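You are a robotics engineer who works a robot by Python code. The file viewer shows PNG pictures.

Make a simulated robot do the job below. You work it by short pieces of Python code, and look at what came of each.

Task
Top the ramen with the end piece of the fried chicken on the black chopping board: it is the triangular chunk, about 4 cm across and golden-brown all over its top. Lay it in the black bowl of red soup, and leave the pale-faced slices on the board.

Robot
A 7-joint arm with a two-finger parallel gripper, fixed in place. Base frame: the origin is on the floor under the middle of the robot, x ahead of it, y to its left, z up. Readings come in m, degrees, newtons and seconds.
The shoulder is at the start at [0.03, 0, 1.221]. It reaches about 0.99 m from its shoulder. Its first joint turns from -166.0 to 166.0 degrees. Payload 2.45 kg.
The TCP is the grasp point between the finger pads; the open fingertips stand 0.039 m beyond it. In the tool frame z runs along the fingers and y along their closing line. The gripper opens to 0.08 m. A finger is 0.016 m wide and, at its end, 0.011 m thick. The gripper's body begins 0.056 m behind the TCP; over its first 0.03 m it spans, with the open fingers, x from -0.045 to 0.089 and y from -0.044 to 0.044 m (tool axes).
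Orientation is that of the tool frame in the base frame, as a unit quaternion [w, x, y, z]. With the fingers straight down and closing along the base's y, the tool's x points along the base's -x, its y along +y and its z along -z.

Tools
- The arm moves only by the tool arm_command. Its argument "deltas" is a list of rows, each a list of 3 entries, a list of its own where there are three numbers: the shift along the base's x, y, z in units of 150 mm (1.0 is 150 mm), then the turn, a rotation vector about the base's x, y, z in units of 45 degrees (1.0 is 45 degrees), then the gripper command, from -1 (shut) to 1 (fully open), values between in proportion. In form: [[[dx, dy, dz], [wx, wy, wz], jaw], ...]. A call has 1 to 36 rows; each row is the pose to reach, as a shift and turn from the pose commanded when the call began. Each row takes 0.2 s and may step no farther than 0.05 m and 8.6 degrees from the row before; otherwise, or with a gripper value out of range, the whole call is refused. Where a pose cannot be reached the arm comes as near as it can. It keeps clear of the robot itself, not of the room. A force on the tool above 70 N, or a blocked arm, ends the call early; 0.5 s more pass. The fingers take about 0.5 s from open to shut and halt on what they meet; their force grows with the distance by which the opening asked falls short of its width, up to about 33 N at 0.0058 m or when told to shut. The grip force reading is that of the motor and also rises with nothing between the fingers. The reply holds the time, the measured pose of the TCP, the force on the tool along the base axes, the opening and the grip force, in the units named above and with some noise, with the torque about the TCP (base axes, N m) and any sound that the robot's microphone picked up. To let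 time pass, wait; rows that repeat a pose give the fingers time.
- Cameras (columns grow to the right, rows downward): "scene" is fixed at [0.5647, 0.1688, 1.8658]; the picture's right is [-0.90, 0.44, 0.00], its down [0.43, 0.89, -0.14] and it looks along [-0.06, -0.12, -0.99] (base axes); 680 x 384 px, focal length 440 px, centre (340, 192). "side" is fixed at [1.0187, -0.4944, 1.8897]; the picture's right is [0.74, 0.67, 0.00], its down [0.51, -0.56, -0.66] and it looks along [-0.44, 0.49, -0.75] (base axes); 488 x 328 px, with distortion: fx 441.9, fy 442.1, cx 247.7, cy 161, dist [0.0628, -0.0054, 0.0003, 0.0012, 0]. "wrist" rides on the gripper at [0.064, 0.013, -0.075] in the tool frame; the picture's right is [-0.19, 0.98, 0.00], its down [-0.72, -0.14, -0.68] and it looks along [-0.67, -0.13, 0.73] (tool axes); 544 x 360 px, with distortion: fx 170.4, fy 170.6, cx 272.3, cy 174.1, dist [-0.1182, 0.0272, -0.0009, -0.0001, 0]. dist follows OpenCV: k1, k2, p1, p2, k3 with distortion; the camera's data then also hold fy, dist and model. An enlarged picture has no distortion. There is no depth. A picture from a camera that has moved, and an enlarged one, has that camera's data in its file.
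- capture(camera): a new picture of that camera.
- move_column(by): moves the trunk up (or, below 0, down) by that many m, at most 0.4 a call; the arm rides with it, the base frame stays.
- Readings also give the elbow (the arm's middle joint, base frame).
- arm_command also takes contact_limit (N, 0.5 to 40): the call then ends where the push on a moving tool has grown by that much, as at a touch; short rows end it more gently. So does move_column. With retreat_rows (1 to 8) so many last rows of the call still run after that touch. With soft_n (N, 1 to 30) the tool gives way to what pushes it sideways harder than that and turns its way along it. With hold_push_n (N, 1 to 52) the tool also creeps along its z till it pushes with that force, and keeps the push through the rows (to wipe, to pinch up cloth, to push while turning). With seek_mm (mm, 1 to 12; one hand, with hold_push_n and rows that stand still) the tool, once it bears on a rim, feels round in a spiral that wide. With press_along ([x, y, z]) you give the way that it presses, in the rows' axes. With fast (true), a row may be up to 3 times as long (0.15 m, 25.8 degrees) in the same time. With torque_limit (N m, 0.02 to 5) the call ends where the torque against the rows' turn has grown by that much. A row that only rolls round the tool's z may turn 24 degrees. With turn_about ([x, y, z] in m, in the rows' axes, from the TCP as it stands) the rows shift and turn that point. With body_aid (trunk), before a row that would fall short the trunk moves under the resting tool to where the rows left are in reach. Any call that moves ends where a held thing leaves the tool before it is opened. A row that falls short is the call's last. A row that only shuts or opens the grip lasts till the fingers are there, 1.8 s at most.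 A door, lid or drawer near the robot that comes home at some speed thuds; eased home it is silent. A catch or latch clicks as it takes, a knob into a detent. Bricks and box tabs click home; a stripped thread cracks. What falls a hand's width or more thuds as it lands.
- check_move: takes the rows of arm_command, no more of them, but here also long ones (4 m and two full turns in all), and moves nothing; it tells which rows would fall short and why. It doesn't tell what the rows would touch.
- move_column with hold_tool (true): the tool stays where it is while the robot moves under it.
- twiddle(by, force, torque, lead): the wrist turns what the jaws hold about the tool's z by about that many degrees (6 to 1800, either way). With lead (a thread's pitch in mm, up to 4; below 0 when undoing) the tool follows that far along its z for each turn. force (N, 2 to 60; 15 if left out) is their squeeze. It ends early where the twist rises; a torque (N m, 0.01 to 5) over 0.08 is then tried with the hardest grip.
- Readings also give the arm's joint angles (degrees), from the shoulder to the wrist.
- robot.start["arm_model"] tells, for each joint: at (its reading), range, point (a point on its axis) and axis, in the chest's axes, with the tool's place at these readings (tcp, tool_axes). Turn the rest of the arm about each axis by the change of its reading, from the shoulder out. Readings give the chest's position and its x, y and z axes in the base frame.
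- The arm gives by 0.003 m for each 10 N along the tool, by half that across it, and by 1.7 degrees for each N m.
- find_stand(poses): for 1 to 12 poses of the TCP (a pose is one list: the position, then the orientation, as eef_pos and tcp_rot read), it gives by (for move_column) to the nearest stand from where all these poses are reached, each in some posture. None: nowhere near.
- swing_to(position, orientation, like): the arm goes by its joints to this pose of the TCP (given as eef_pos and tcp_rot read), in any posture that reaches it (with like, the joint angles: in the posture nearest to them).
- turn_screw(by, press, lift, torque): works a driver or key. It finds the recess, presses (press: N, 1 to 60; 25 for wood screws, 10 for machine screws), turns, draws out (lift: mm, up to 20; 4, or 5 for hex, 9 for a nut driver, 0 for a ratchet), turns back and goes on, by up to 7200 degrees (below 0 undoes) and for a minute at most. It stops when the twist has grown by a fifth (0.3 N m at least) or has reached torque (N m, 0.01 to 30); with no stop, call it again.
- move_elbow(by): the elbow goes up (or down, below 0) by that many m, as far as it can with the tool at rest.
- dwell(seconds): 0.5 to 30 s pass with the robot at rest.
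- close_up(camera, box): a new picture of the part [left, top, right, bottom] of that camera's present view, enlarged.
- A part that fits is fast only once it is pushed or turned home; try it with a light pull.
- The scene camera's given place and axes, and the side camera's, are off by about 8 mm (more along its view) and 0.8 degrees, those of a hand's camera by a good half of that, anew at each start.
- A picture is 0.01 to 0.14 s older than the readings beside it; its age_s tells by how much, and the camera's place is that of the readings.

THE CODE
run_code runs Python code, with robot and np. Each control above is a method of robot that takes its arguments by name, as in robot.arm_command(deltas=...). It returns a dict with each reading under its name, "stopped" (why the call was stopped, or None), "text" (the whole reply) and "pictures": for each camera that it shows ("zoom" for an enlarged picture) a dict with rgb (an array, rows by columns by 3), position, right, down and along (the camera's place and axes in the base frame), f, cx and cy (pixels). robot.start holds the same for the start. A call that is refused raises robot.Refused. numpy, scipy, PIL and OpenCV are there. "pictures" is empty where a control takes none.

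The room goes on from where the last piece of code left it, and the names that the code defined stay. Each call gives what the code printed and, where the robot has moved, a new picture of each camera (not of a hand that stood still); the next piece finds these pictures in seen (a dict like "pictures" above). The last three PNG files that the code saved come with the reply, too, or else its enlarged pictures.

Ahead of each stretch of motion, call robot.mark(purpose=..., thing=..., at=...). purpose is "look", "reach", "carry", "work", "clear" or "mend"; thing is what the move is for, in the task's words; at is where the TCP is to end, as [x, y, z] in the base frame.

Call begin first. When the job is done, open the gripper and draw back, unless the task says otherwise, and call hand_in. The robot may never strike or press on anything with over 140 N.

Request:
begin()

```text
The code runs in /workdir/runs/start0.
time: 0.0
eef_pos: [0.3285, 0.4225, 1.1493]
tcp_rot: [0.0, 0.001, 1.0, 0.0]
wrist_force: [0.0, -0.8, 0.4]
ft_torque: [0.0, 0.01, -0.02]
width: 0.0801
finger_force: 0.1
joint angles: [-61.0, 25.6, -7.8, 105.9, 4.5, 48.8, 51.0]
elbow: [0.1363, 0.1812, 1.5678]
trunk travel left (down, up): [-0.25, 0.29]
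chest position: [0.0003, -0.0002, 1.22]
chest axes: [[1.0, -0.0002, -0.0003], [0.0002, 1.0, -0.0002], [0.0003, 0.0002, 1.0]]
at 0 s; pictures: scene, wrist, side
```

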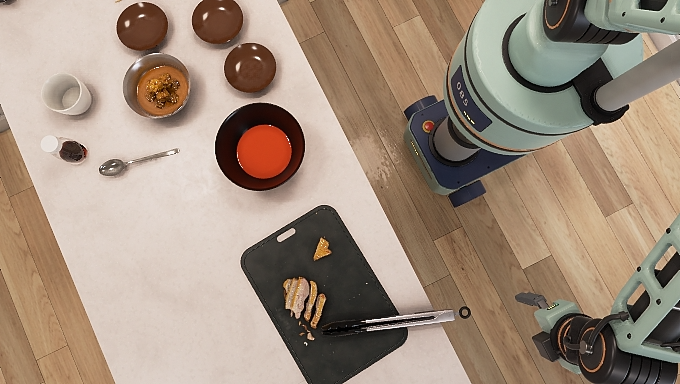

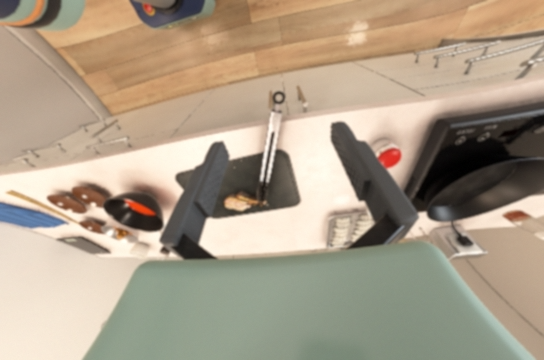

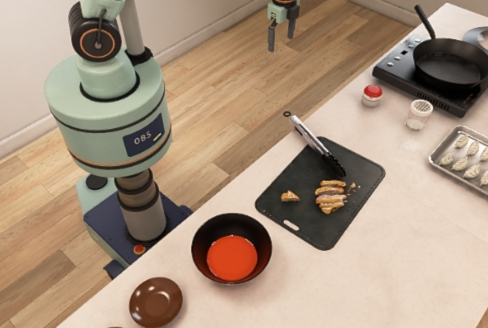

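```python
from PIL import Image
print(robot.start.keys())
for k,v in robot.start['pictures'].items():
    print(k,{a:b for a,b in v.items() if a!='rgb'})
print(robot.start['arm_model'])
z1=robot.close_up(camera='scene',box=[270,215,370,355])
z2=robot.close_up(camera='side',box=[265,160,375,235])
z3=robot.close_up(camera='scene',box=[200,90,320,205])
for z in (z1,z2,z3): print({a:b for a,b in z['pictures']['zoom'].items() if a!='rgb'}, z['pictures']['zoom']['rgb'].shape)
```

```text
dict_keys(['stopped', 'text', 'time', 'eef_pos', 'tcp_rot', 'wrist_force', 'ft_torque', 'width', 'finger_force', 'joint angles', 'elbow', 'trunk travel left (down, up)', 'chest position', 'chest axes', 'pictures', 'arm_model'])
scene {'position': array([0.5647, 0.1688, 1.8658]), 'right': array([-0.9003,  0.4352,  0.    ]), 'down': array([ 0.4311,  0.892 , -0.1361]), 'along': array([-0.0592, -0.1225, -0.9907]), 'f': 440.5, 'cx': 340.0, 'cy': 192.0, 'age_s': 0.039}
wrist {'position': array([0.2648, 0.4355, 1.2237]), 'right': array([ 1.925e-01,  9.813e-01, -2.000e-04]), 'down': array([ 0.7184, -0.1407,  0.6813]), 'along': array([ 0.6685, -0.1313, -0.732 ]), 'f': 170.4, 'cx': 272.3, 'cy': 174.1, 'fy': 170.6, 'dist': array([-1.182e-01,  2.720e-02, -9.000e-04, -1.000e-04,  0.000e+00]), 'model': 'radial', 'age_s': 0.044}
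side {'position': array([ 1.0187, -0.4944,  1.8897]), 'right': array([0.7397, 0.6729, 0.    ]), 'down': array([ 0.5063, -0.5565, -0.6587]), 'along': array([-0.4433,  0.4872, -0.7524]), 'f': 441.9, 'cx': 247.7, 'cy': 161.0, 'fy': 442.1, 'dist': array([ 0.0628, -0.0054,  0.0003,  0.0012,  0.    ]), 'model': 'radial', 'age_s': 0.026}
{'at': [-60.98, 25.56, -7.8, 105.9, 4.47, 48.85, 51.01], 'range': [[-164.0, 164.0], [-84.0, 118.0], [-147.0, 147.0], [2.0, 147.0], [-164.0, 164.0], [-115.0, 115.0], [-172.0, 172.0]], 'point': [[0.0297, -0.0002, -0.1728], [0.0297, -0.0002, 0.0003], [0.0551, 0.0457, 0.1101], [0.1363, 0.181, 0.3494], [0.207, 0.2733, 0.3002], [0.3277, 0.4222, 0.1327], [0.3277, 0.4223, 0.0627]], 'axis': [[0.0003, 0.0002, -1.0], [-0.8745, 0.485, -0.0001], [0.209, 0.3771, 0.9023], [-0.807, 0.5877, -0.0587], [0.474, 0.5852, -0.6579], [-0.7771, 0.6294, 0.0], [0.0001, 0.0002, -1.0]], 'slides': [False, False, False, False, False, False, False], 'tcp': [0.3277, 0.4223, -0.0709], 'tool_axes': [[-1.0, 0.0004, -0.0001], [0.0004, 1.0, 0.0002], [0.0001, 0.0002, -1.0]]}
{'position': array([0.5647, 0.1688, 1.8658]), 'right': array([-0.9003,  0.4352,  0.    ]), 'down': array([ 0.4311,  0.892 , -0.1361]), 'along': array([-0.0592, -0.1225, -0.9907]), 'f': 1208.1, 'cx': 394.9, 'cy': -63.1, 'age_s': 0.039} (384, 680, 3)
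{'position': array([ 1.0187, -0.4944,  1.8897]), 'right': array([0.7397, 0.6729, 0.    ]), 'down': array([ 0.5063, -0.5565, -0.6587]), 'along': array([-0.4433,  0.4872, -0.7524]), 'f': 1935.1, 'cx': -70.8, 'cy': 4.2, 'age_s': 0.026} (327, 488, 3)
{'position': array([0.5647, 0.1688, 1.8658]), 'right': array([-0.9003,  0.4352,  0.    ]), 'down': array([ 0.4311,  0.892 , -0.1361]), 'along': array([-0.0592, -0.1225, -0.9907]), 'f': 1470.8, 'cx': 607.1, 'cy': 340.6, 'age_s': 0.039} (384, 680, 3)
at 0 s; pictures: 002_zoom.png, 003_zoom.png, 004_zoom.png
```

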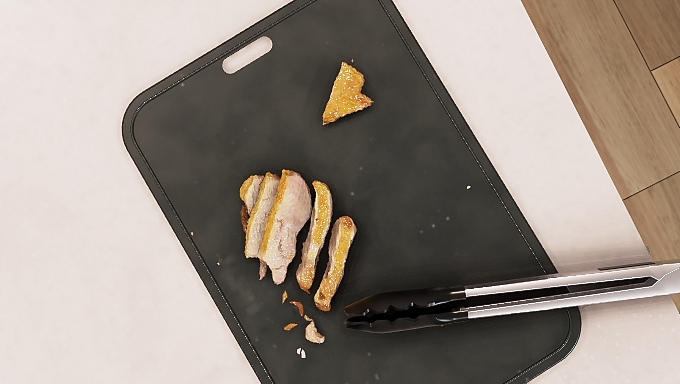

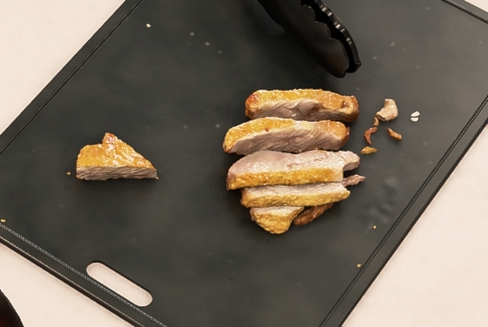

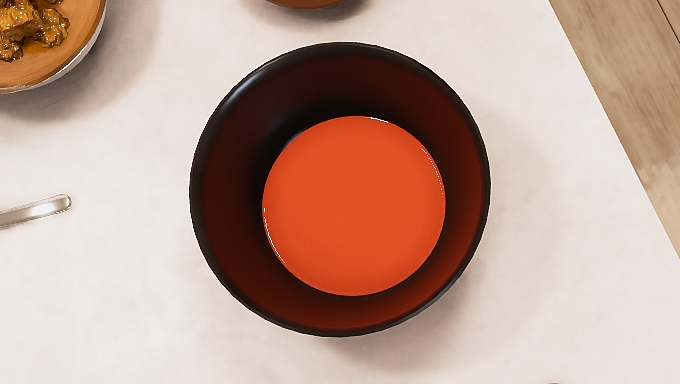

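```python
za=robot.close_up(camera='scene',box=[295,230,350,266])['pictures']['zoom']
zb=robot.close_up(camera='side',box=[268,182,312,212])['pictures']['zoom']
zc=robot.close_up(camera='side',box=[172,205,292,290])['pictures']['zoom']
for z in (za,zb,zc): print({a:b for a,b in z.items() if a!='rgb'}, z['rgb'].shape)
Z1,Z2,Z3=[z['pictures']['zoom'] for z in (z1,z2,z3)]
```

```text
{'position': array([0.5647, 0.1688, 1.8658]), 'right': array([-0.9003,  0.4352,  0.    ]), 'down': array([ 0.4311,  0.892 , -0.1361]), 'along': array([-0.0592, -0.1225, -0.9907]), 'f': 4698.3, 'cx': 526.7, 'cy': -405.3, 'age_s': 0.039} (384, 680, 3)
{'position': array([ 1.0187, -0.4944,  1.8897]), 'right': array([0.7397, 0.6729, 0.    ]), 'down': array([ 0.5063, -0.5565, -0.6587]), 'along': array([-0.4433,  0.4872, -0.7524]), 'f': 4822.0, 'cx': -216.9, 'cy': -228.3, 'age_s': 0.026} (327, 488, 3)
{'position': array([ 1.0187, -0.4944,  1.8897]), 'right': array([0.7397, 0.6729, 0.    ]), 'down': array([ 0.5063, -0.5565, -0.6587]), 'along': array([-0.4433,  0.4872, -0.7524]), 'f': 1715.1, 'cx': 304.7, 'cy': -170.3, 'age_s': 0.026} (327, 488, 3)
at 0 s; pictures: 005_zoom.png, 006_zoom.png, 007_zoom.png
```

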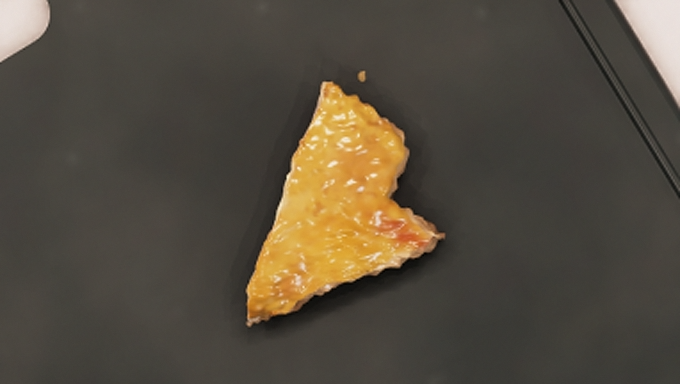

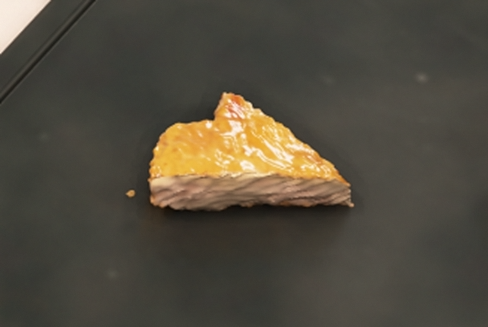

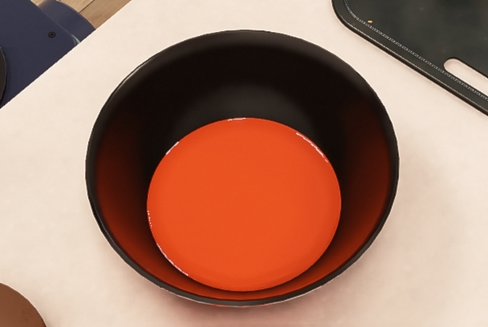

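```python
import cv2
def ray(c,u,v):
    if 'dist' in c:
        K=np.array([[c['f'],0,c['cx']],[0,c['fy'],c['cy']],[0,0,1]])
        x,y=cv2.undistortPointsIter(np.array([[[u,v]]],float),K,np.array(c['dist']),None,None,(3,100,1e-9))[0,0]
    else:
        x,y=(u-c['cx'])/c['f'],(v-c['cy'])/c['f']
    d=c['along']+x*c['right']+y*c['down']
    return np.array(c['position']),d/np.linalg.norm(d)
def tri(*obs):
    A=np.zeros((3,3));b=np.zeros(3);rs=[ray(*o) for o in obs]
    for p,d in rs:
        M=np.eye(3)-np.outer(d,d);A+=M;b+=M@p
    X=np.linalg.solve(A,b)
    return X,[np.linalg.norm(np.cross(X-p,d)) for p,d in rs]
def onz(c,u,v,z):
    p,d=ray(c,u,v);return p+d*(z-p[2])/d[2]
def proj(c,X):
    q=np.array(X)-c['position'];x,y=q@c['right']/(q@c['along']),q@c['down']/(q@c['along'])
    if 'dist' in c:
        k1,k2,p1,p2,k3=c['dist'];r2=x*x+y*y;s=1+k1*r2+k2*r2*r2
        x,y=x*s+2*p1*x*y+p2*(r2+2*x*x),y*s+p1*(r2+2*y*y)+2*p2*x*y
    return np.array([c['cx']+c['f']*x,c['cy']+c.get('fy',c['f'])*y])
np.set_printoptions(precision=4,suppress=True)
for n,a,b in [('crumb',(362,76),(131,193)),('A top',(326,83),(150,179)),('B tip',(249,324),(353,205)),('C',(443,236),(226,93)),('notch',(390,198),(214,120))]:
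    print(n,tri((za,*a),(zb,*b)))
for n,a,b in [('hole c',(247,55),(119,284)),('crumb2',(469,187),(148,25)),('crumb3',(301,353),(415,116)),('crumb4',(192,233),(359,265))]:
    print(n,tri((Z1,*a),(Z2,*b)))
# bowl
def contour(img,mask):
    cs,_=cv2.findContours(mask.astype(np.uint8),cv2.RETR_EXTERNAL,cv2.CHAIN_APPROX_NONE)
    return max(cs,key=cv2.contourArea)[:,0,:]
def soup(c):
    r=c['rgb'].astype(int);return contour(r,(r[...,0]>170)&(r[...,1]<110)&(r[...,2]<70))
def fitc(P):
    A=np.c_[2*P[:,:2],np.ones(len(P))];s=np.linalg.lstsq(A,(P[:,:2]**2).sum(1),rcond=None)[0]
    r=np.sqrt(s[2]+s[0]**2+s[1]**2);return s[:2],r,np.std(np.linalg.norm(P[:,:2]-s[:2],axis=1))
s1,s2=soup(Z3),soup(zc)
for z in np.arange(.82,.95,.01):
    print('soup',round(z,3),fitc(np.array([onz(Z3,*p,z) for p in s1[::4]])),fitc(np.array([onz(zc,*p,z) for p in s2[::4]])))
r1=[(340,42),(190,190),(491,190),(340,337),(233,88),(447,85)]
r2=[(242,30),(86,175),(398,165),(240,300),(130,77),(350,70)]
for z in np.arange(.88,1.0,.01):
    print('rim',round(z,3),fitc(np.array([onz(Z3,*p,z) for p in r1])),fitc(np.array([onz(zc,*p,z) for p in r2])))
```

```text
crumb (array([0.5811, 0.1225, 0.8641]), [np.float64(0.00012495947447599778), np.float64(0.00012495947447584854)])
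A top (array([0.588 , 0.121 , 0.8781]), [np.float64(0.0003877317210441153), np.float64(0.00038773172104407665)])
B tip (array([0.6255, 0.1594, 0.8624]), [np.float64(0.00044056356123551487), np.float64(0.00044056356123553964)])
C (array([0.5807, 0.1608, 0.87  ]), [np.float64(0.0006445180413755443), np.float64(0.0006445180413754243)])
notch (array([0.5867, 0.1486, 0.8753]), [np.float64(8.117542886800863e-05), np.float64(8.117542886802537e-05)])
hole c (array([0.6577, 0.0799, 0.8604]), [np.float64(0.0003739121232132207), np.float64(0.00037391212321328203)])
crumb2 (array([0.5406, 0.2564, 0.8659]), [np.float64(0.0007402380356916309), np.float64(0.0007402380356917585)])
crumb3 (array([0.7203, 0.3159, 0.8616]), [np.float64(0.0017995106364644845), np.float64(0.0017995106364644832)])
crumb4 (array([0.7598, 0.1921, 0.8603]), [np.float64(0.001228129497104621), np.float64(0.0012281294971045844)])
soup 0.82 (array([ 0.6245, -0.1304]), np.float64(0.0659250976604455), np.float64(0.0006863552483189366)) (array([ 0.5884, -0.0849]), np.float64(0.06658118838864663), np.float64(0.0006600161183572318))
soup 0.83 (array([ 0.6239, -0.1276]), np.float64(0.06529471806912394), np.float64(0.0006797922797941745)) (array([ 0.5924, -0.0887]), np.float64(0.06595875977885605), np.float64(0.0006538460134833723))
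soup 0.84 (array([ 0.6234, -0.1247]), np.float64(0.06466433847779812), np.float64(0.0006732293112694206)) (array([ 0.5964, -0.0925]), np.float64(0.06533633116907346), np.float64(0.0006476759086095078))
soup 0.85 (array([ 0.6228, -0.1219]), np.float64(0.06403395888648059), np.float64(0.0006666663427446674)) (array([ 0.6004, -0.0963]), np.float64(0.06471390255929127), np.float64(0.00064150580373564))
soup 0.86 (array([ 0.6222, -0.119 ]), np.float64(0.06340357929515525), np.float64(0.0006601033742199097)) (array([ 0.6044, -0.1002]), np.float64(0.06409147394950443), np.float64(0.0006353356988617862))
soup 0.87 (array([ 0.6216, -0.1161]), np.float64(0.06277319970383623), np.float64(0.0006535404056951613)) (array([ 0.6085, -0.104 ]), np.float64(0.0634690453397231), np.float64(0.000629165593987914))
soup 0.88 (array([ 0.6211, -0.1133]), np.float64(0.06214282011251287), np.float64(0.0006469774371703998)) (array([ 0.6125, -0.1078]), np.float64(0.06284661672993633), np.float64(0.000622995489114048))
soup 0.89 (array([ 0.6205, -0.1104]), np.float64(0.06151244052119103), np.float64(0.0006404144686456432)) (array([ 0.6165, -0.1117]), np.float64(0.06222418812015479), np.float64(0.0006168253842401868))
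soup 0.9 (array([ 0.6199, -0.1075]), np.float64(0.06088206092986574), np.float64(0.0006338515001208887)) (array([ 0.6205, -0.1155]), np.float64(0.06160175951036969), np.float64(0.0006106552793663215))
soup 0.91 (array([ 0.6194, -0.1047]), np.float64(0.06025168133854716), np.float64(0.0006272885315961347)) (array([ 0.6246, -0.1193]), np.float64(0.06097933090058248), np.float64(0.0006044851744924613))
soup 0.92 (array([ 0.6188, -0.1018]), np.float64(0.05962130174722829), np.float64(0.0006207255630713835)) (array([ 0.6286, -0.1231]), np.float64(0.060356902290800776), np.float64(0.0005983150696185934))
soup 0.93 (array([ 0.6182, -0.099 ]), np.float64(0.05899092215589993), np.float64(0.0006141625945466217)) (array([ 0.6326, -0.127 ]), np.float64(0.059734473681010335), np.float64(0.0005921449647447317))
soup 0.94 (array([ 0.6176, -0.0961]), np.float64(0.05836054256457965), np.float64(0.0006075996260218671)) (array([ 0.6366, -0.1308]), np.float64(0.05911204507123142), np.float64(0.000585974859870866))
rim 0.88 (array([ 0.6247, -0.1283]), np.float64(0.10338721601531402), np.float64(0.0004387223366911924)) (array([ 0.5896, -0.0853]), np.float64(0.1029694631891327), np.float64(0.0011835242854768562))
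rim 0.89 (array([ 0.6241, -0.1253]), np.float64(0.10233845139758847), np.float64(0.0004342719173699352)) (array([ 0.5938, -0.0893]), np.float64(0.10194966064194955), np.float64(0.0011718027415977244))
rim 0.9 (array([ 0.6235, -0.1223]), np.float64(0.10128968677986597), np.float64(0.0004298214980486587)) (array([ 0.5981, -0.0934]), np.float64(0.10092985809476399), np.float64(0.00116008119771858))
rim 0.91 (array([ 0.6229, -0.1192]), np.float64(0.1002409221621406), np.float64(0.0004253710787273668)) (array([ 0.6023, -0.0974]), np.float64(0.09991005554758152), np.float64(0.0011483596538394464))
rim 0.92 (array([ 0.6223, -0.1162]), np.float64(0.0991921575444162), np.float64(0.0004209206594060827)) (array([ 0.6066, -0.1015]), np.float64(0.09889025300039841), np.float64(0.0011366381099602726))
rim 0.93 (array([ 0.6217, -0.1132]), np.float64(0.09814339292669033), np.float64(0.0004164702400848078)) (array([ 0.6108, -0.1055]), np.float64(0.0978704504532152), np.float64(0.0011249165660811636))
rim 0.94 (array([ 0.6211, -0.1102]), np.float64(0.09709462830896722), np.float64(0.0004120198207635573)) (array([ 0.6151, -0.1096]), np.float64(0.09685064790603143), np.float64(0.0011131950222020071))
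rim 0.95 (array([ 0.6205, -0.1072]), np.float64(0.09604586369123858), np.float64(0.0004075694014422808)) (array([ 0.6193, -0.1136]), np.float64(0.09583084535884583), np.float64(0.0011014734783228687))
rim 0.96 (array([ 0.6198, -0.1042]), np.float64(0.094997099073515), np.float64(0.00040311898212098924)) (array([ 0.6236, -0.1177]), np.float64(0.0948110428116621), np.float64(0.0010897519344437322))
rim 0.97 (array([ 0.6192, -0.1012]), np.float64(0.09394833445578914), np.float64(0.000398668562799732)) (array([ 0.6278, -0.1217]), np.float64(0.09379124026448109), np.float64(0.0010780303905645627))
rim 0.98 (array([ 0.6186, -0.0982]), np.float64(0.09289956983806545), np.float64(0.0003942181434784511)) (array([ 0.6321, -0.1258]), np.float64(0.09277143771729698), np.float64(0.0010663088466854307))
rim 0.99 (array([ 0.618 , -0.0951]), np.float64(0.0918508052203415), np.float64(0.00038976772415719315)) (array([ 0.6363, -0.1298]), np.float64(0.09175163517011181), np.float64(0.0010545873028063213))
at 0 s; pictures: none, as the robot has not moved
```

```python
g1=robot.close_up(camera='scene',box=[500,280,620,384])['pictures']['zoom']
g2=robot.close_up(camera='side',box=[245,0,325,60])['pictures']['zoom']
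g3=robot.close_up(camera='wrist',box=[140,90,440,290])['pictures']['zoom']
r=za['rgb'].astype(int)
cc=contour(r,(r[...,0]>130)&(r[...,0]-r[...,2]>30)&(np.arange(680)[None,:]>200)&(np.arange(680)[None,:]<500))
P=np.array([onz(za,*p,0.872) for p in cc])
A=onz(za,322,90,0.875);B=onz(za,247,300,0.870)
u=(B-A)[:2];u/=np.linalg.norm(u);n=np.array([-u[1],u[0]])
print(A,B,u,np.degrees(np.arctan2(u[1],u[0])))
st=np.c_[(P-A)[:,:2]@u,(P-A)[:,:2]@n]
print(np.round(st[::14]*1000,1).tolist())
M=cv2.moments((st*1000).astype(np.float32));print(M['m10']/M['m00'],M['m01']/M['m00'],M['m00'])
from scipy.spatial.transform import Rotation as R
def q2R(q): return R.from_quat([q[1],q[2],q[3],q[0]])
def R2q(r):
    x,y,z,w=r.as_quat();return [w,x,y,z]
R0=q2R([0,0,1,0])
Rg=R.from_euler('z',45,degrees=True)*R0
print(robot.find_stand(poses=[[0.597,0.146,0.90]+R2q(Rg),[0.597,0.146,1.03]+R2q(Rg),[0.62,-0.11,1.03]+R2q(Rg),[0.62,-0.11,0.92]+R2q(Rg)])['text'])
p0=np.array(robot.start['eef_pos'])
print(robot.check_move(deltas=[[((np.array(p)-p0)/.15).tolist(),[0,0,1],0.5] for p in ([0.597,0.146,1.0],[0.597,0.146,0.9],[0.597,0.146,1.03],[0.62,-0.11,1.03],[0.62,-0.11,.92])])['text'])
```

```text
[0.5898 0.122  0.875 ] [0.6229 0.1545 0.87  ] [0.7139 0.7002] 44.44496879233281
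[[-1.7, -0.5], [1.3, -0.3], [4.4, -0.1], [7.5, -0.1], [10.8, -0.7], [14.0, -1.0], [17.1, -0.8], [20.2, -0.8], [23.1, -0.4], [26.2, -0.4], [29.2, -0.2], [32.4, -0.5], [35.6, -0.7], [38.7, -0.7], [41.8, -0.7], [44.8, -0.5], [47.4, 0.7], [50.1, 1.7], [49.7, 3.4], [47.6, 3.9], [48.5, 5.1], [46.6, 7.1], [45.1, 9.7], [42.4, 10.9], [40.1, 13.0], [38.4, 15.5], [36.1, 17.5], [34.3, 20.0], [32.2, 22.3], [30.5, 24.6], [29.1, 27.2], [26.2, 29.1], [24.2, 31.5], [21.7, 33.0], [19.6, 34.0], [19.1, 31.8], [18.1, 28.8], [17.4, 26.1], [17.3, 23.2], [15.5, 20.7], [12.6, 20.8], [9.6, 21.3], [6.4, 21.4], [4.0, 19.5], [2.1, 17.4], [1.0, 14.3], [-0.1, 11.2], [-0.5, 8.0], [-0.7, 5.4], [-2.0, 2.3]]
22.06766926432633 11.268859477217042 1043.9104620964622
by: 0.0
every row is in reach
at 0 s; pictures: scene, wrist, side, 008_zoom.png, 009_zoom.png, 010_zoom.png
```

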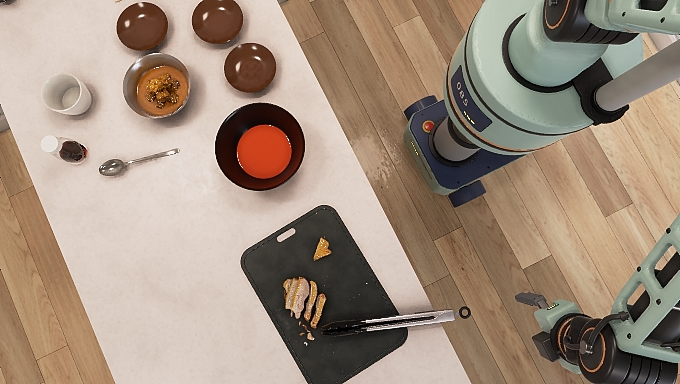

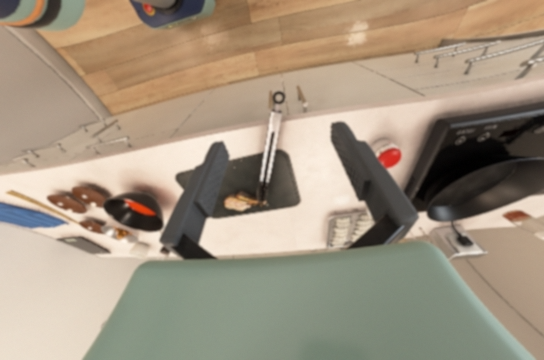

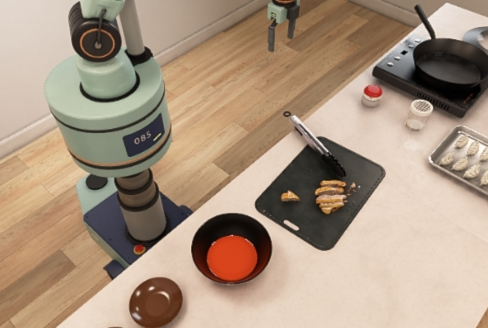

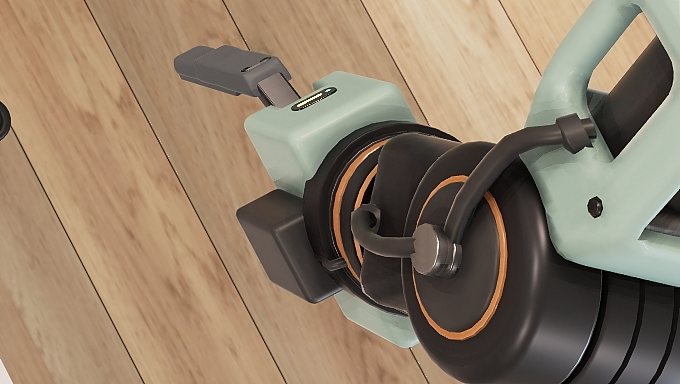

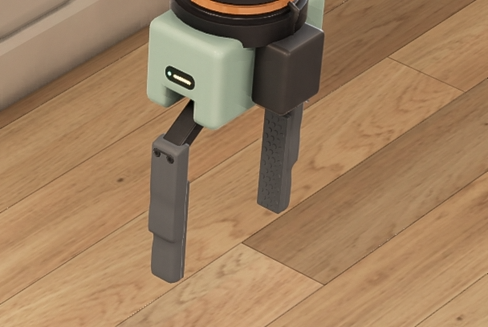

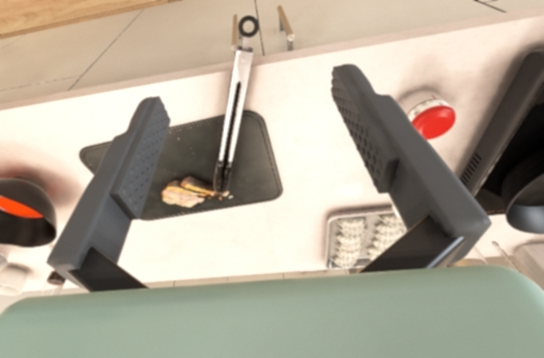

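```python
W0=robot.start['pictures']['wrist']; G3=g3
cmd={'p':np.array([0.3285,0.4225,1.1493]),'R':R0,'j':1.0}
def jaw(w): return float(np.clip(w/0.04-1,-1,1))
def rows_for(ps,Rs,js):
    return [[((np.array(p)-cmd['p'])/.15).tolist(),(np.degrees((r*cmd['R'].inv()).as_rotvec())/45).tolist(),float(j)] for p,r,j in zip(ps,Rs,js)]
def send(ps,Rs,js,**k):
    out=robot.arm_command(deltas=rows_for(ps,Rs,js),**k)
    cmd.update(p=np.array(ps[-1]),R=Rs[-1],j=js[-1])
    if out['stopped']: cmd.update(p=np.array(out['eef_pos']))
    print(out['text']);return out
def line(p,Rt=None,j=None,n=10,**k):
    Rt=cmd['R'] if Rt is None else Rt; j=cmd['j'] if j is None else j
    t=np.arange(1,n+1)/n;s=3*t**2-2*t**3
    rv=(Rt*cmd['R'].inv()).as_rotvec()
    return send([cmd['p']+(np.array(p)-cmd['p'])*a for a in s],[R.from_rotvec(rv*a)*cmd['R'] for a in s],[j]*n,**k)
Rg=R.from_euler('z',44.5,degrees=True)*R0
robot.mark(purpose='reach',thing='end piece of the fried chicken',at=[0.593,0.148,0.955])
o=line([0.593,0.148,0.955],Rg,jaw(0.056),n=15)
h1=robot.close_up(camera='wrist',box=[190,60,370,200])['pictures']['zoom']
h2=robot.close_up(camera='side',box=[250,140,340,215])['pictures']['zoom']
h3=robot.close_up(camera='scene',box=[270,205,380,290])['pictures']['zoom']
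```

```text
time: 3.5
eef_pos: [0.5944, 0.1466, 0.9547]
tcp_rot: [-0.002, -0.378, 0.926, 0.001]
wrist_force: [-0.2, -1.1, 0.1]
ft_torque: [-0.02, 0.0, 0.0]
width: 0.0562
finger_force: 0.0
joint angles: [-11.9, 51.0, 3.8, 94.8, -5.2, 34.6, -25.8]
elbow: [0.3631, 0.07, 1.4482]
joints allow a turn about the tool's z of: [250.0, -190.0]
trunk travel left (down, up): [-0.25, 0.29]
chest position: [0.0003, -0.0003, 1.22]
chest axes: [[1.0, -0.0002, -0.0003], [0.0002, 1.0, 0.0], [0.0003, 0.0, 1.0]]
at 4 s; pictures: scene, wrist, side, 015_zoom.png, 016_zoom.png, 017_zoom.png
```

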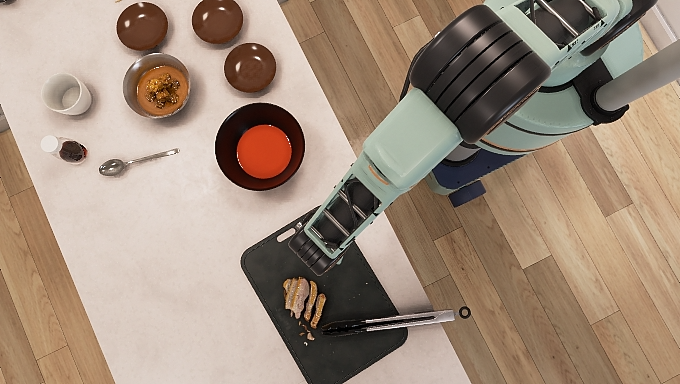

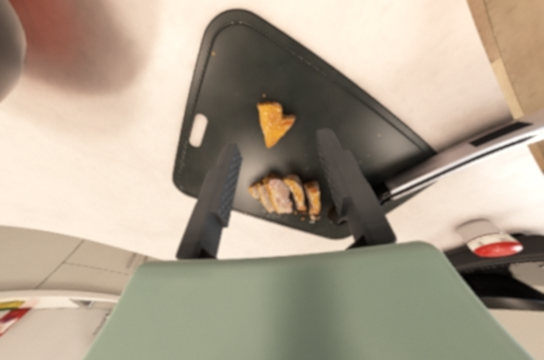

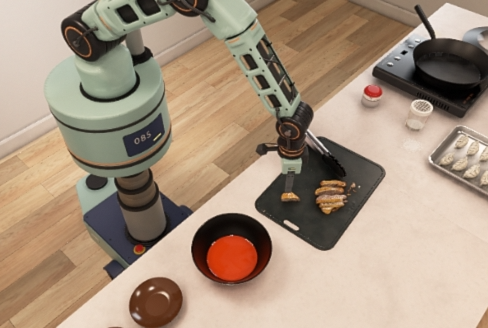

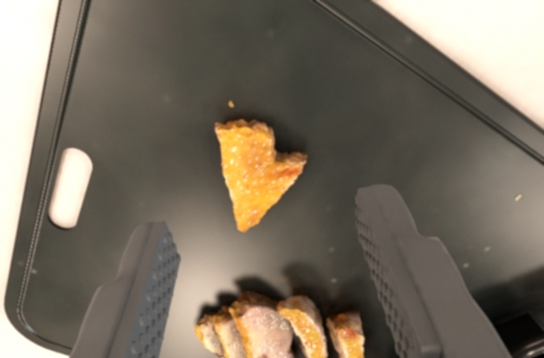

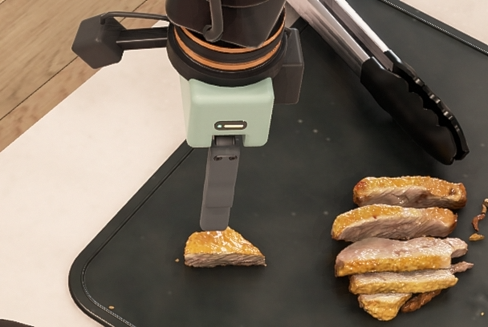

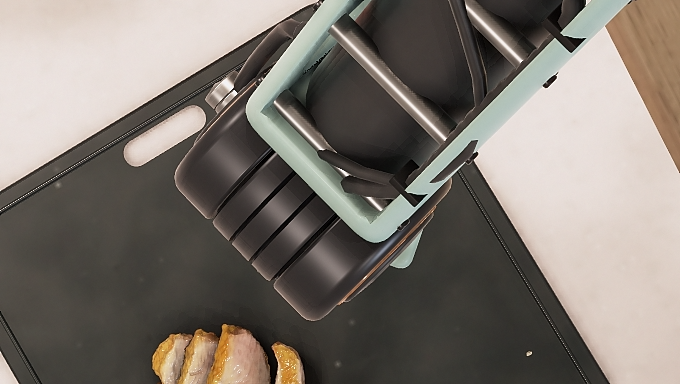

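```python
print({a:b for a,b in h1.items() if a!='rgb'})
for nme,w,a,b in [('crumb',(231,103),(362,76),(131,193)),('A top',(215,124),(326,83),(150,179)),('B tip',(244,232),(249,324),(353,205)),('C',(307,155),(443,236),(226,93)),('notch',(276,154),(390,198),(214,120))]:
    print(nme,'w+side',tri((h1,*w),(zb,*b)),'\n   w+scene',tri((h1,*w),(za,*a))[0],'\n   all',tri((h1,*w),(za,*a),(zb,*b)))
print('hole',tri((h1,71,187),(Z2,119,284)),tri((h1,71,187),(Z1,247,55)))
print('crumb2',tri((h1,518,198),(Z2,148,25)),tri((h1,518,198),(Z1,469,187)))
# finger tips in tool frame
def tool_ray(c,u,v,p,Rr):
    o_,d=ray(c,u,v);return Rr.inv().apply(o_-p),Rr.inv().apply(d)
pt=np.array(o['eef_pos']);Rt=q2R(o['tcp_rot'])
for nme,c,uv,p,Rr,y in [('open L',G3,(160,97),p0,R0,-.04),('open R',G3,(334,67),p0,R0,.04),('56 L',h1,(164,222),pt,Rt,-.028),('56 R',h1,(358,188),pt,Rt,.028)]:
    a,d=tool_ray(c,*uv,p,Rr)
    print(nme,'on x=.008',a+d*(0.007-a[0])/d[0],'on y',a+d*(y-a[1])/d[1])
hz=robot.close_up(camera='wrist',box=[215,85,355,175])['pictures']['zoom']
hs=robot.close_up(camera='side',box=[262,165,322,210])['pictures']['zoom']
for zt in (0.039,0.045,0.05):
    print(zt,[proj(hs,pt+Rt.apply([x,-0.039,zt])) for x in (.008,-.008)])
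```

```text
{'position': array([0.5407, 0.1117, 1.0304]), 'right': array([-0.5498,  0.8353,  0.0009]), 'down': array([0.6137, 0.4031, 0.6788]), 'along': array([ 0.5667,  0.3738, -0.7342]), 'f': 403.4, 'cx': 250.9, 'cy': 294.4, 'age_s': 0.027}
crumb w+side (array([0.5841, 0.1283, 0.865 ]), [np.float64(0.006609157599530291), np.float64(0.006609157599530168)]) 
   w+scene [0.579  0.1266 0.9021] 
   all (array([0.5832, 0.1257, 0.8681]), [np.float64(0.008428955688760096), np.float64(0.003622173175338271), np.float64(0.005111791285925536)])
A top w+side (array([0.5902, 0.126 , 0.8787]), [np.float64(0.005706957281994465), np.float64(0.00570695728199437)]) 
   w+scene [0.5863 0.1251 0.9039] 
   all (array([0.5896, 0.1239, 0.8812]), [np.float64(0.007157778604142649), np.float64(0.002845928024254006), np.float64(0.004503583941867606)])
B tip w+side (array([0.6293, 0.162 , 0.8702]), [np.float64(0.0063586226140376215), np.float64(0.006358622614037701)]) 
   w+scene [0.6227 0.1606 0.889 ] 
   all (array([0.6275, 0.1606, 0.8717]), [np.float64(0.007354950451411506), np.float64(0.0032025932681273776), np.float64(0.005812390047166368)])
C w+side (array([0.5836, 0.1638, 0.8738]), [np.float64(0.0045920605407400224), np.float64(0.004592060540740008)]) 
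   w+scene [0.5797 0.1607 0.8949] 
   all (array([0.5824, 0.162 , 0.876 ]), [np.float64(0.005639182911088101), np.float64(0.0028036685471769756), np.float64(0.003980216577991616)])
notch w+side (array([0.5887, 0.1523, 0.8774]), [np.float64(0.004596606341858729), np.float64(0.004596606341858714)]) 
   w+scene [0.5853 0.1499 0.8976] 
   all (array([0.588 , 0.1504, 0.8797]), [np.float64(0.005646786692470855), np.float64(0.0022600304735319247), np.float64(0.0038441054827518125)])
hole (array([0.6589, 0.087 , 0.8576]), [np.float64(0.005988090643265622), np.float64(0.005988090643265655)]) (array([0.6578, 0.0865, 0.8653]), [np.float64(0.0059986345096694265), np.float64(0.005998634509669419)])
crumb2 (array([0.55  , 0.2434, 0.8864]), [np.float64(0.0013523609753150175), np.float64(0.00135236097531516)]) (array([0.5453, 0.2545, 0.8771]), [np.float64(0.005039083570123821), np.float64(0.00503908357012377)])
open L on x=.008 [ 0.007  -0.0335  0.0291] on y [-0.0009 -0.04    0.0435]
open R on x=.008 [0.007  0.0419 0.0286] on y [0.0108 0.04   0.0217]
56 L on x=.008 [ 0.007  -0.0229  0.0205] on y [-0.001  -0.028   0.0342]
56 R on x=.008 [0.007  0.0304 0.0209] on y [0.0146 0.028  0.0078]
0.039 [array([217.3208, 236.1194]), array([259.8454, 234.924 ])]
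0.045 [array([216.168 , 245.5901]), array([258.5343, 244.3959])]
0.05 [array([215.214 , 253.4285]), array([257.4492, 252.2353])]
at 4 s; pictures: 019_zoom.png, 020_zoom.png
```

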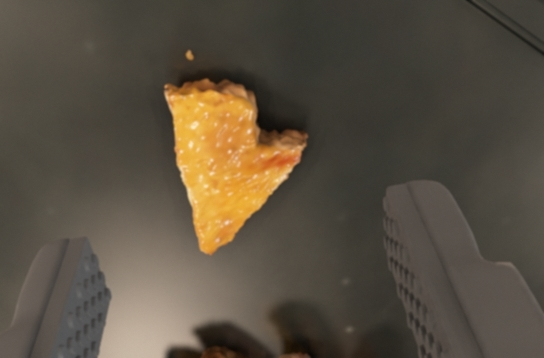

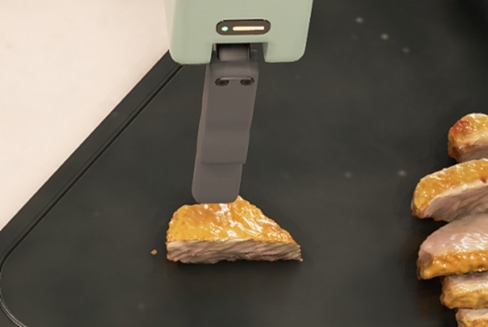

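```python
def up(img,box,k):
    return Image.fromarray(img).crop(box).resize(((box[2]-box[0])*k,(box[3]-box[1])*k),Image.BICUBIC)
W1=seen['wrist'] if 'wrist' in seen else None
W1=robot.capture(camera='wrist')['pictures']['wrist']
hw=robot.close_up(camera='wrist',box=[160,100,420,270])['pictures']['zoom']
hg=robot.close_up(camera='side',box=[255,140,330,205])['pictures']['zoom']
im=Image.new('RGB',(1088*1,720*2))
im.paste(up(G3['rgb'],(0,0,544,358),2),(0,0));im.paste(up(hw['rgb'],(0,0,544,358),2),(0,720));im.save('a.png')
im=Image.new('RGB',(1300,990))
im.paste(up(g2['rgb'],(130,0,340,327),3),(0,0));im.paste(up(hg['rgb'],(130,0,340,327),3),(650,0));im.save('b.png')
up(g1['rgb'],(160,20,460,260),3).save('c.png')
for z in (G3,hw,g2,hg,g1): print({a:b for a,b in z.items() if a in('f','cx','cy','position')}, z['rgb'].shape)
```

```text
{'position': array([0.2648, 0.4355, 1.2237]), 'f': 268.0, 'cx': 237.7, 'cy': 149.0} (358, 544, 3)
{'position': array([0.5407, 0.1117, 1.0304]), 'f': 320.9, 'cx': 230.9, 'cy': 154.5} (358, 544, 3)
{'position': array([ 1.0187, -0.4944,  1.8897]), 'f': 2444.4, 'cx': 39.1, 'cy': 883.0} (327, 488, 3)
{'position': array([ 1.0187, -0.4944,  1.8897]), 'f': 2228.3, 'cx': 18.5, 'cy': 105.8} (327, 488, 3)
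{'position': array([0.5647, 0.1688, 1.8658]), 'f': 1626.3, 'cx': -472.3, 'cy': -324.9} (384, 680, 3)
at 4 s; pictures: a.png, b.png, c.png
```

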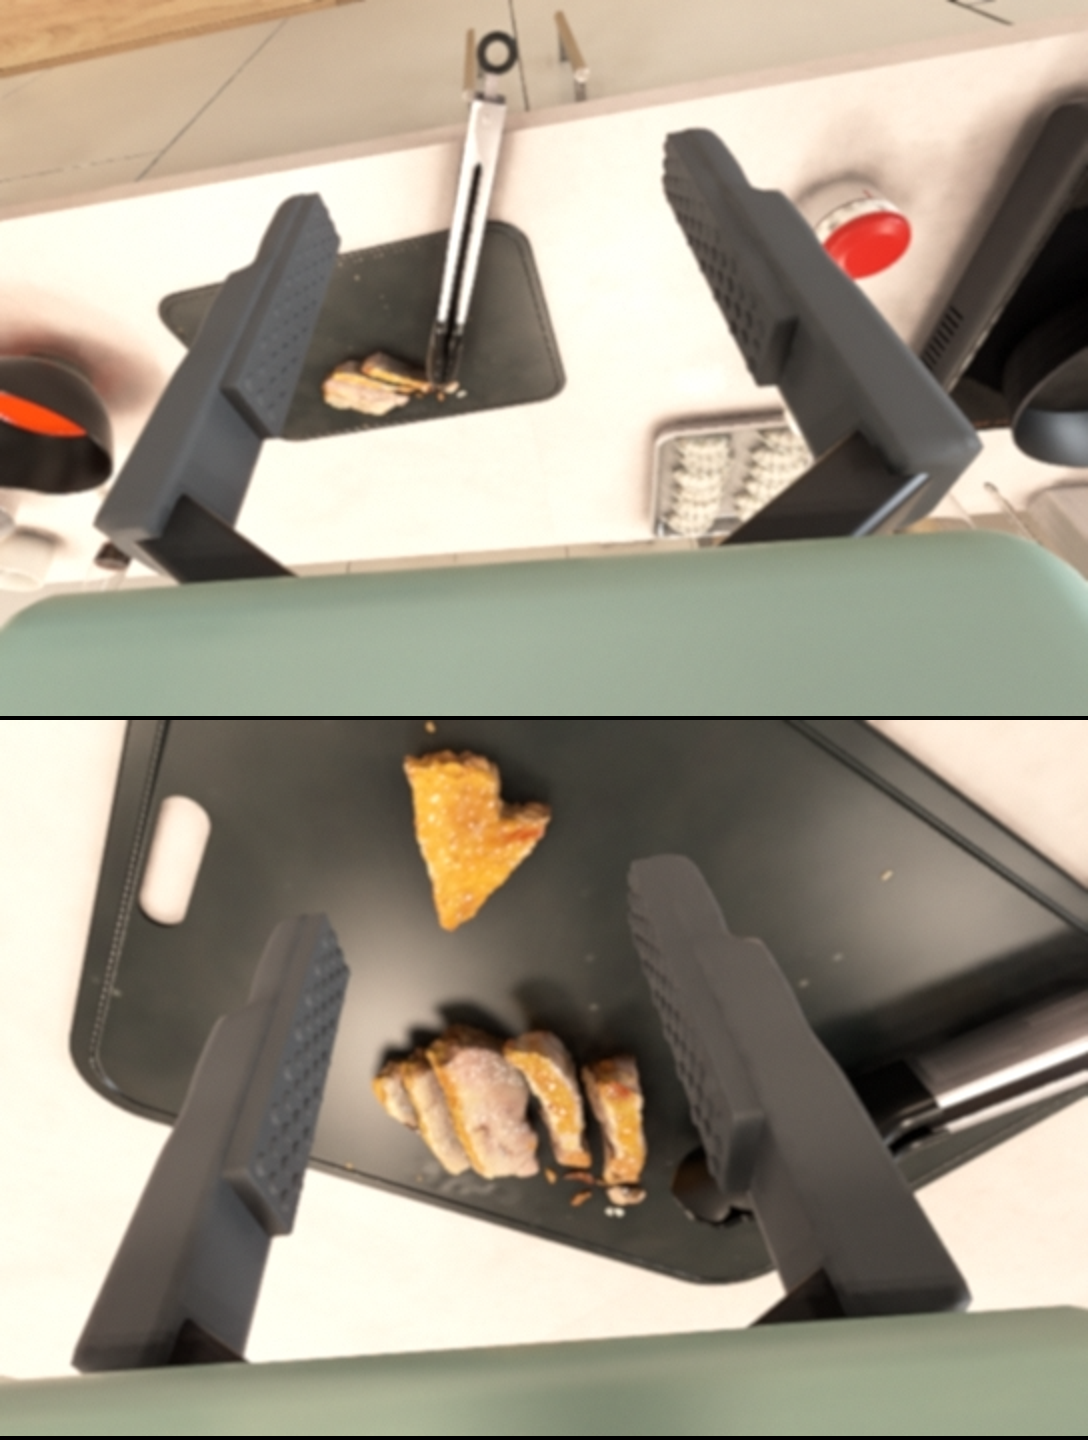

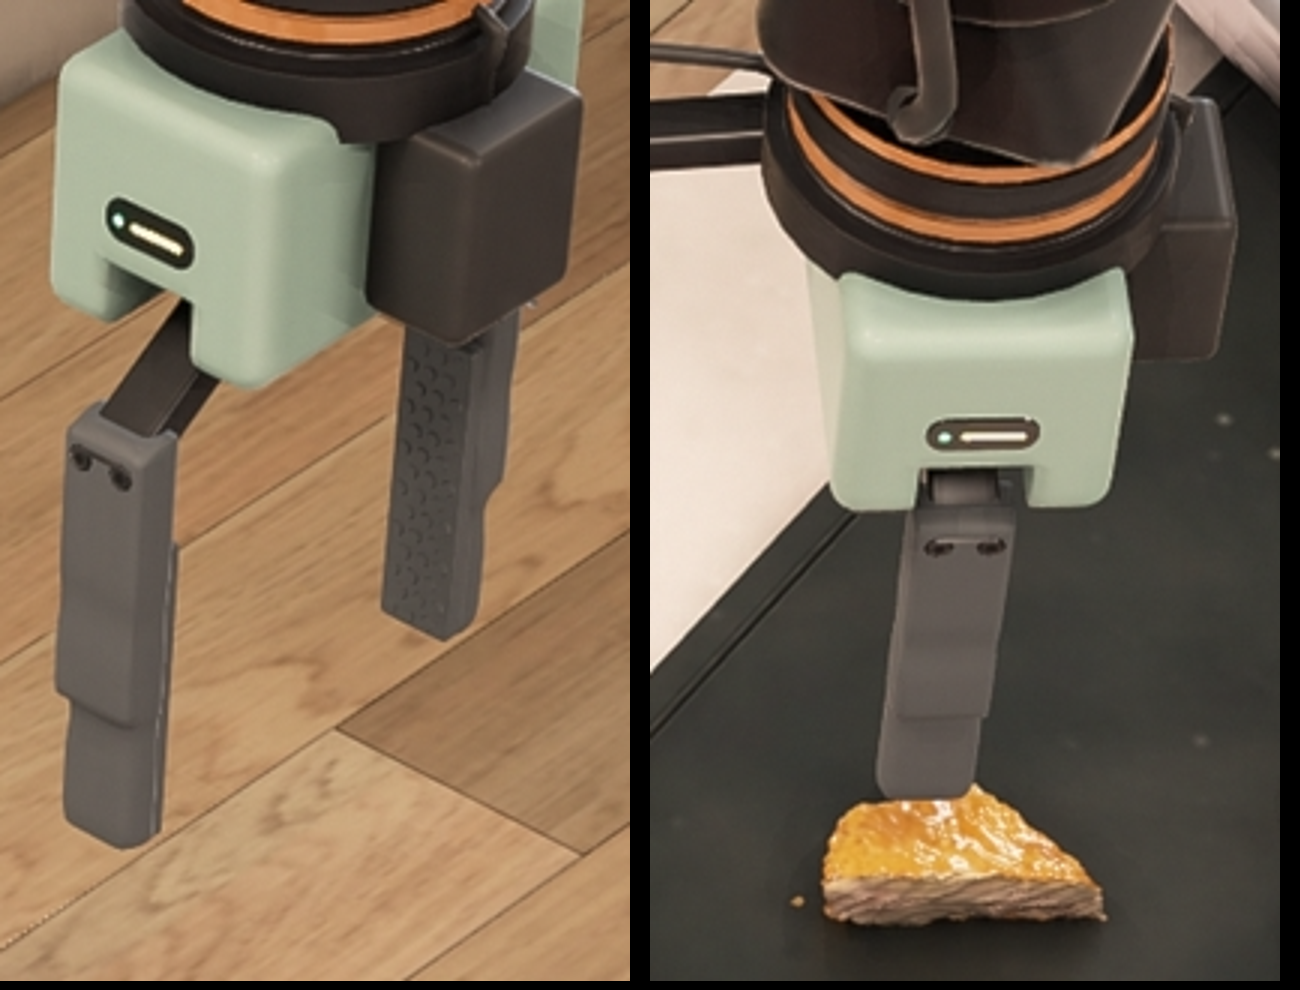

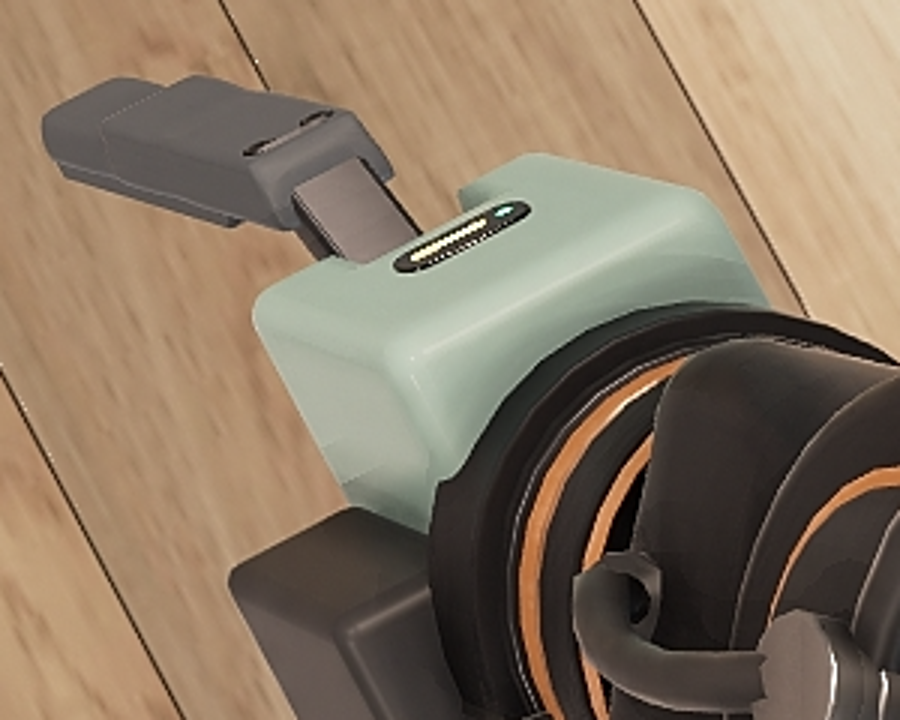

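```python
from scipy.optimize import least_squares
S0=robot.start['pictures']
pose0=(p0,q2R(robot.start['tcp_rot']),0.0801); pose1=(pt,Rt,0.0562)
def A0(u,v): return ('wrist',G3,pose0,(u/2-.25,v/2-.25))
def A1(u,v): return ('wrist',hw,pose1,(u/2-.25,(v-720)/2-.25))
def B0(u,v): return ('side',g2,pose0,(130+u/3-.33,v/3-.33))
def B1(u,v): return ('side',hg,pose1,(130+(u-650)/3-.33,v/3-.33))
def C0(u,v): return ('scene',g1,pose0,(160+u/3-.33,20+v/3-.33))
def Hh(u,v): return ('wrist',h1,pose1,(u,v))
def Sc(c,u,v): return ('scene',c,None,(u,v))
def Si(c,u,v): return ('side',c,None,(u,v))
world={
'crumb':[Hh(231,103),Sc(za,362,76),Si(zb,131,193)],
'A':[Hh(215,124),Sc(za,326,83),Si(zb,150,179)],
'B':[Hh(244,232),Sc(za,249,320),Si(zb,351,200)],
'C':[Hh(307,156),Sc(za,443,236),Si(zb,226,93)],
'notch':[Hh(276,154),Sc(za,390,198),Si(zb,214,120)],
'hole':[A1(175,860),Sc(Z1,247,55),Si(Z2,119,284)],
'crumb2':[A1(887,876),Sc(Z1,469,187),Si(Z2,148,25)],
'crumb3':[A1(615,1212),A0(461,394),Sc(Z1,301,353),Si(Z2,415,116)],
'crumb4':[A1(350,1167),Sc(Z1,192,233),Si(Z2,359,265)],
'crumb5':[A1(580,1199),A0(441,397),Sc(Z1,290,327),Si(Z2,369,150)],
'ring':[A0(497,52),Sc(S0['scene'],464.5,312.5),Si(S0['side'],287,114)],
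'shaker':[A0(866,243),Si(S0['side'],373,90),('wrist',W1,pose1,(497,247))],
}
body={'led':[B0(119,219),B1(944,437),C0(505,211)],'bar':[B0(182,249),B1(1026,436),C0(411,260)]}
# finger points: name -> list of (obs, side sign, x sign)
fing={'screw':[(B0(80,458),-1,1),(B1(937,547),-1,1),(C0(317,118),-1,1),(B0(121,476),-1,-1),(B1(992,546),-1,-1),(C0(260,150),-1,-1)],
'tipo':[(B0(95,840),-1,0),(B1(923,799),-1,0)],
'step':[(B0(95,712),-1,0),(B1(940,716),-1,0)],
'padb':[(A0(240,393),-1,1),(A0(280,437),-1,-1),(A0(758,383),1,-1),(A1(243,1180),-1,1),(A1(291,1232),-1,-1),(A1(730,1122),1,1),(A1(727,1190),1,-1)],
'tipi':[(A0(318,194),-1,1),(A0(668,136),1,1),(A1(326,914),-1,1),(A1(633,862),1,1),(A0(340,240),-1,-1),(A0(664,182),1,-1),(A1(349,968),-1,-1),(A1(628,905),1,-1)],
'baseo':[(A0(96,524),-1,1),(A0(982,447),1,1),(A1(73,1363),-1,1),(A1(971,1301),1,1)]}
finit={'screw':[.005,.014,-.035],'tipo':[0,.011,.039],'step':[0,.014,.015],'padb':[.007,0,-.01],'tipi':[.007,0,.037],'baseo':[.008,.015,-.04]}
def corr(name,c,pose,E):
    e=E[name];c=dict(c)
    if name=='wrist':
        dp=pose[1].apply(e[:3]);dr=R.from_rotvec(pose[1].apply(e[3:]))
    else: dp=e[:3];dr=R.from_rotvec(e[3:])
    c['position']=c['position']+dp
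    for k in('right','down','along'):c[k]=dr.apply(c[k])
    return c
def unpack(x):
    E={n:x[6*i:6*i+6] for i,n in enumerate(('scene','side','wrist'))};i=18;D={}
    for k in list(world)+list(body)+list(fing): D[k]=x[i:i+3];i+=3
    return E,D,x[i]
def res(x,verbose=False):
    E,D,k=unpack(x);r=[]
    def add(nm,ob,X):
        c=corr(ob[0],ob[1],ob[2],E);f0={'wrist':170,'side':442,'scene':440}[ob[0]]
        sig={'wrist':.7,'side':.35,'scene':.35}[ob[0]]*(1 if 'dist' not in c else 1.8)
        e=(proj(c,X)-ob[3])*f0/c['f']/sig;r.extend(e)
        if verbose and np.abs(e).max()>1.8: print(nm,ob[0],e)
    for nm,obs in world.items():
        for ob in obs:add(nm,ob,D[nm])
    for nm,obs in body.items():
        for ob in obs:add(nm,ob,ob[2][0]+ob[2][1].apply(D[nm]))
    for nm,obs in fing.items():
        for ob,sy,sx in obs:
            w=ob[2][2];d=D[nm]
            add(nm,ob,ob[2][0]+ob[2][1].apply([sx*d[0],sy*(w/2+d[1]),d[2]-k*(0.08-w)/2]))
    for nm,sp,sr in(('scene',.006,.6),('side',.006,.6),('wrist',.004,.4)):
        r.extend(E[nm][:3]/sp);r.extend(E[nm][3:]/np.radians(sr))
    r.extend([(D['tipo'][2]-.0385)/.001,(D['tipo'][1]-.0105)/.001,D['tipo'][0]/.001,D['step'][0]/.001,(D['step'][1]-.014)/.003,D['padb'][1]/.0007,D['tipi'][1]/.001,(D['tipi'][2]-.037)/.0015,(D['padb'][0]-.007)/.001])
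    return np.array(r)
x0=np.r_[np.zeros(18),np.concatenate([tri(*[(ob[1],*ob[3]) for ob in v])[0] for v in world.values()]),[.008,-.04,-.07],[-.008,-.04,-.07],np.concatenate([finit[k] for k in fing]),0.6]
sol=least_squares(res,x0,x_scale=0.01,loss='soft_l1');res(sol.x,True)
E,D,kk=unpack(sol.x);sd=np.sqrt(np.diag(np.linalg.inv(sol.jac.T@sol.jac)));_,Ds,ks=unpack(sd)
print(sol.cost,len(sol.fun),'k',kk,ks)
for k_ in E: print(k_,E[k_][:3],np.degrees(E[k_][3:]))
for k_ in D: print(k_,D[k_],Ds[k_])
```

```text
B wrist [-0.0848 -2.1361]
crumb5 side [17.0052 -9.1455]
padb wrist [ 2.7129 -1.1596]
tipi wrist [2.391  6.3448]
57.99444470746655 173 k 0.7234861137053854 0.018221533466747562
scene [-0.0038 -0.0009  0.0145] [ 0.4772 -0.6903 -0.5009]
side [ 0.0022 -0.0039  0.0016] [ 0.2678 -0.6089  0.0329]
wrist [ 0.003  -0.0033  0.0006] [ 0.1264  0.4256 -0.1899]
crumb [0.59   0.1292 0.855 ] [0.0008 0.0007 0.0023]
A [0.5966 0.127  0.8684] [0.0008 0.0007 0.0022]
B [0.6351 0.165  0.8603] [0.001  0.0008 0.004 ]
C [0.5891 0.1679 0.8599] [0.0007 0.0009 0.0022]
notch [0.595  0.1554 0.8641] [0.0008 0.0008 0.0026]
hole [0.6674 0.0854 0.8516] [0.001  0.0008 0.002 ]
crumb2 [0.5497 0.2655 0.8563] [0.001  0.0013 0.0025]
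crumb3 [0.7323 0.3242 0.8563] [0.0009 0.0012 0.0023]
crumb4 [0.7718 0.198  0.8563] [0.001  0.0011 0.0021]
crumb5 [0.7316 0.301  0.8557] [0.0012 0.0014 0.0037]
ring [0.3803 0.4216 0.8567] [0.0014 0.0012 0.0033]
shaker [0.5501 0.6699 0.9032] [0.0018 0.0024 0.0027]
led [ 0.0064 -0.0448 -0.08  ] [0.0007 0.0015 0.0019]
bar [-0.0075 -0.0447 -0.08  ] [0.0006 0.0015 0.0019]
screw [ 0.0046  0.0139 -0.0392] [0.0003 0.0013 0.0017]
tipo [0.     0.0102 0.0384] [0.001  0.0009 0.0009]
step [-0.      0.0125  0.0104] [0.001  0.0017 0.002 ]
padb [ 0.0065  0.     -0.0214] [0.0002 0.0004 0.0014]
tipi [0.0063 0.0004 0.0376] [0.0003 0.0004 0.0014]
baseo [ 0.008   0.0122 -0.0426] [0.0011 0.0008 0.0016]
at 4 s; pictures: none, as the robot has not moved
```

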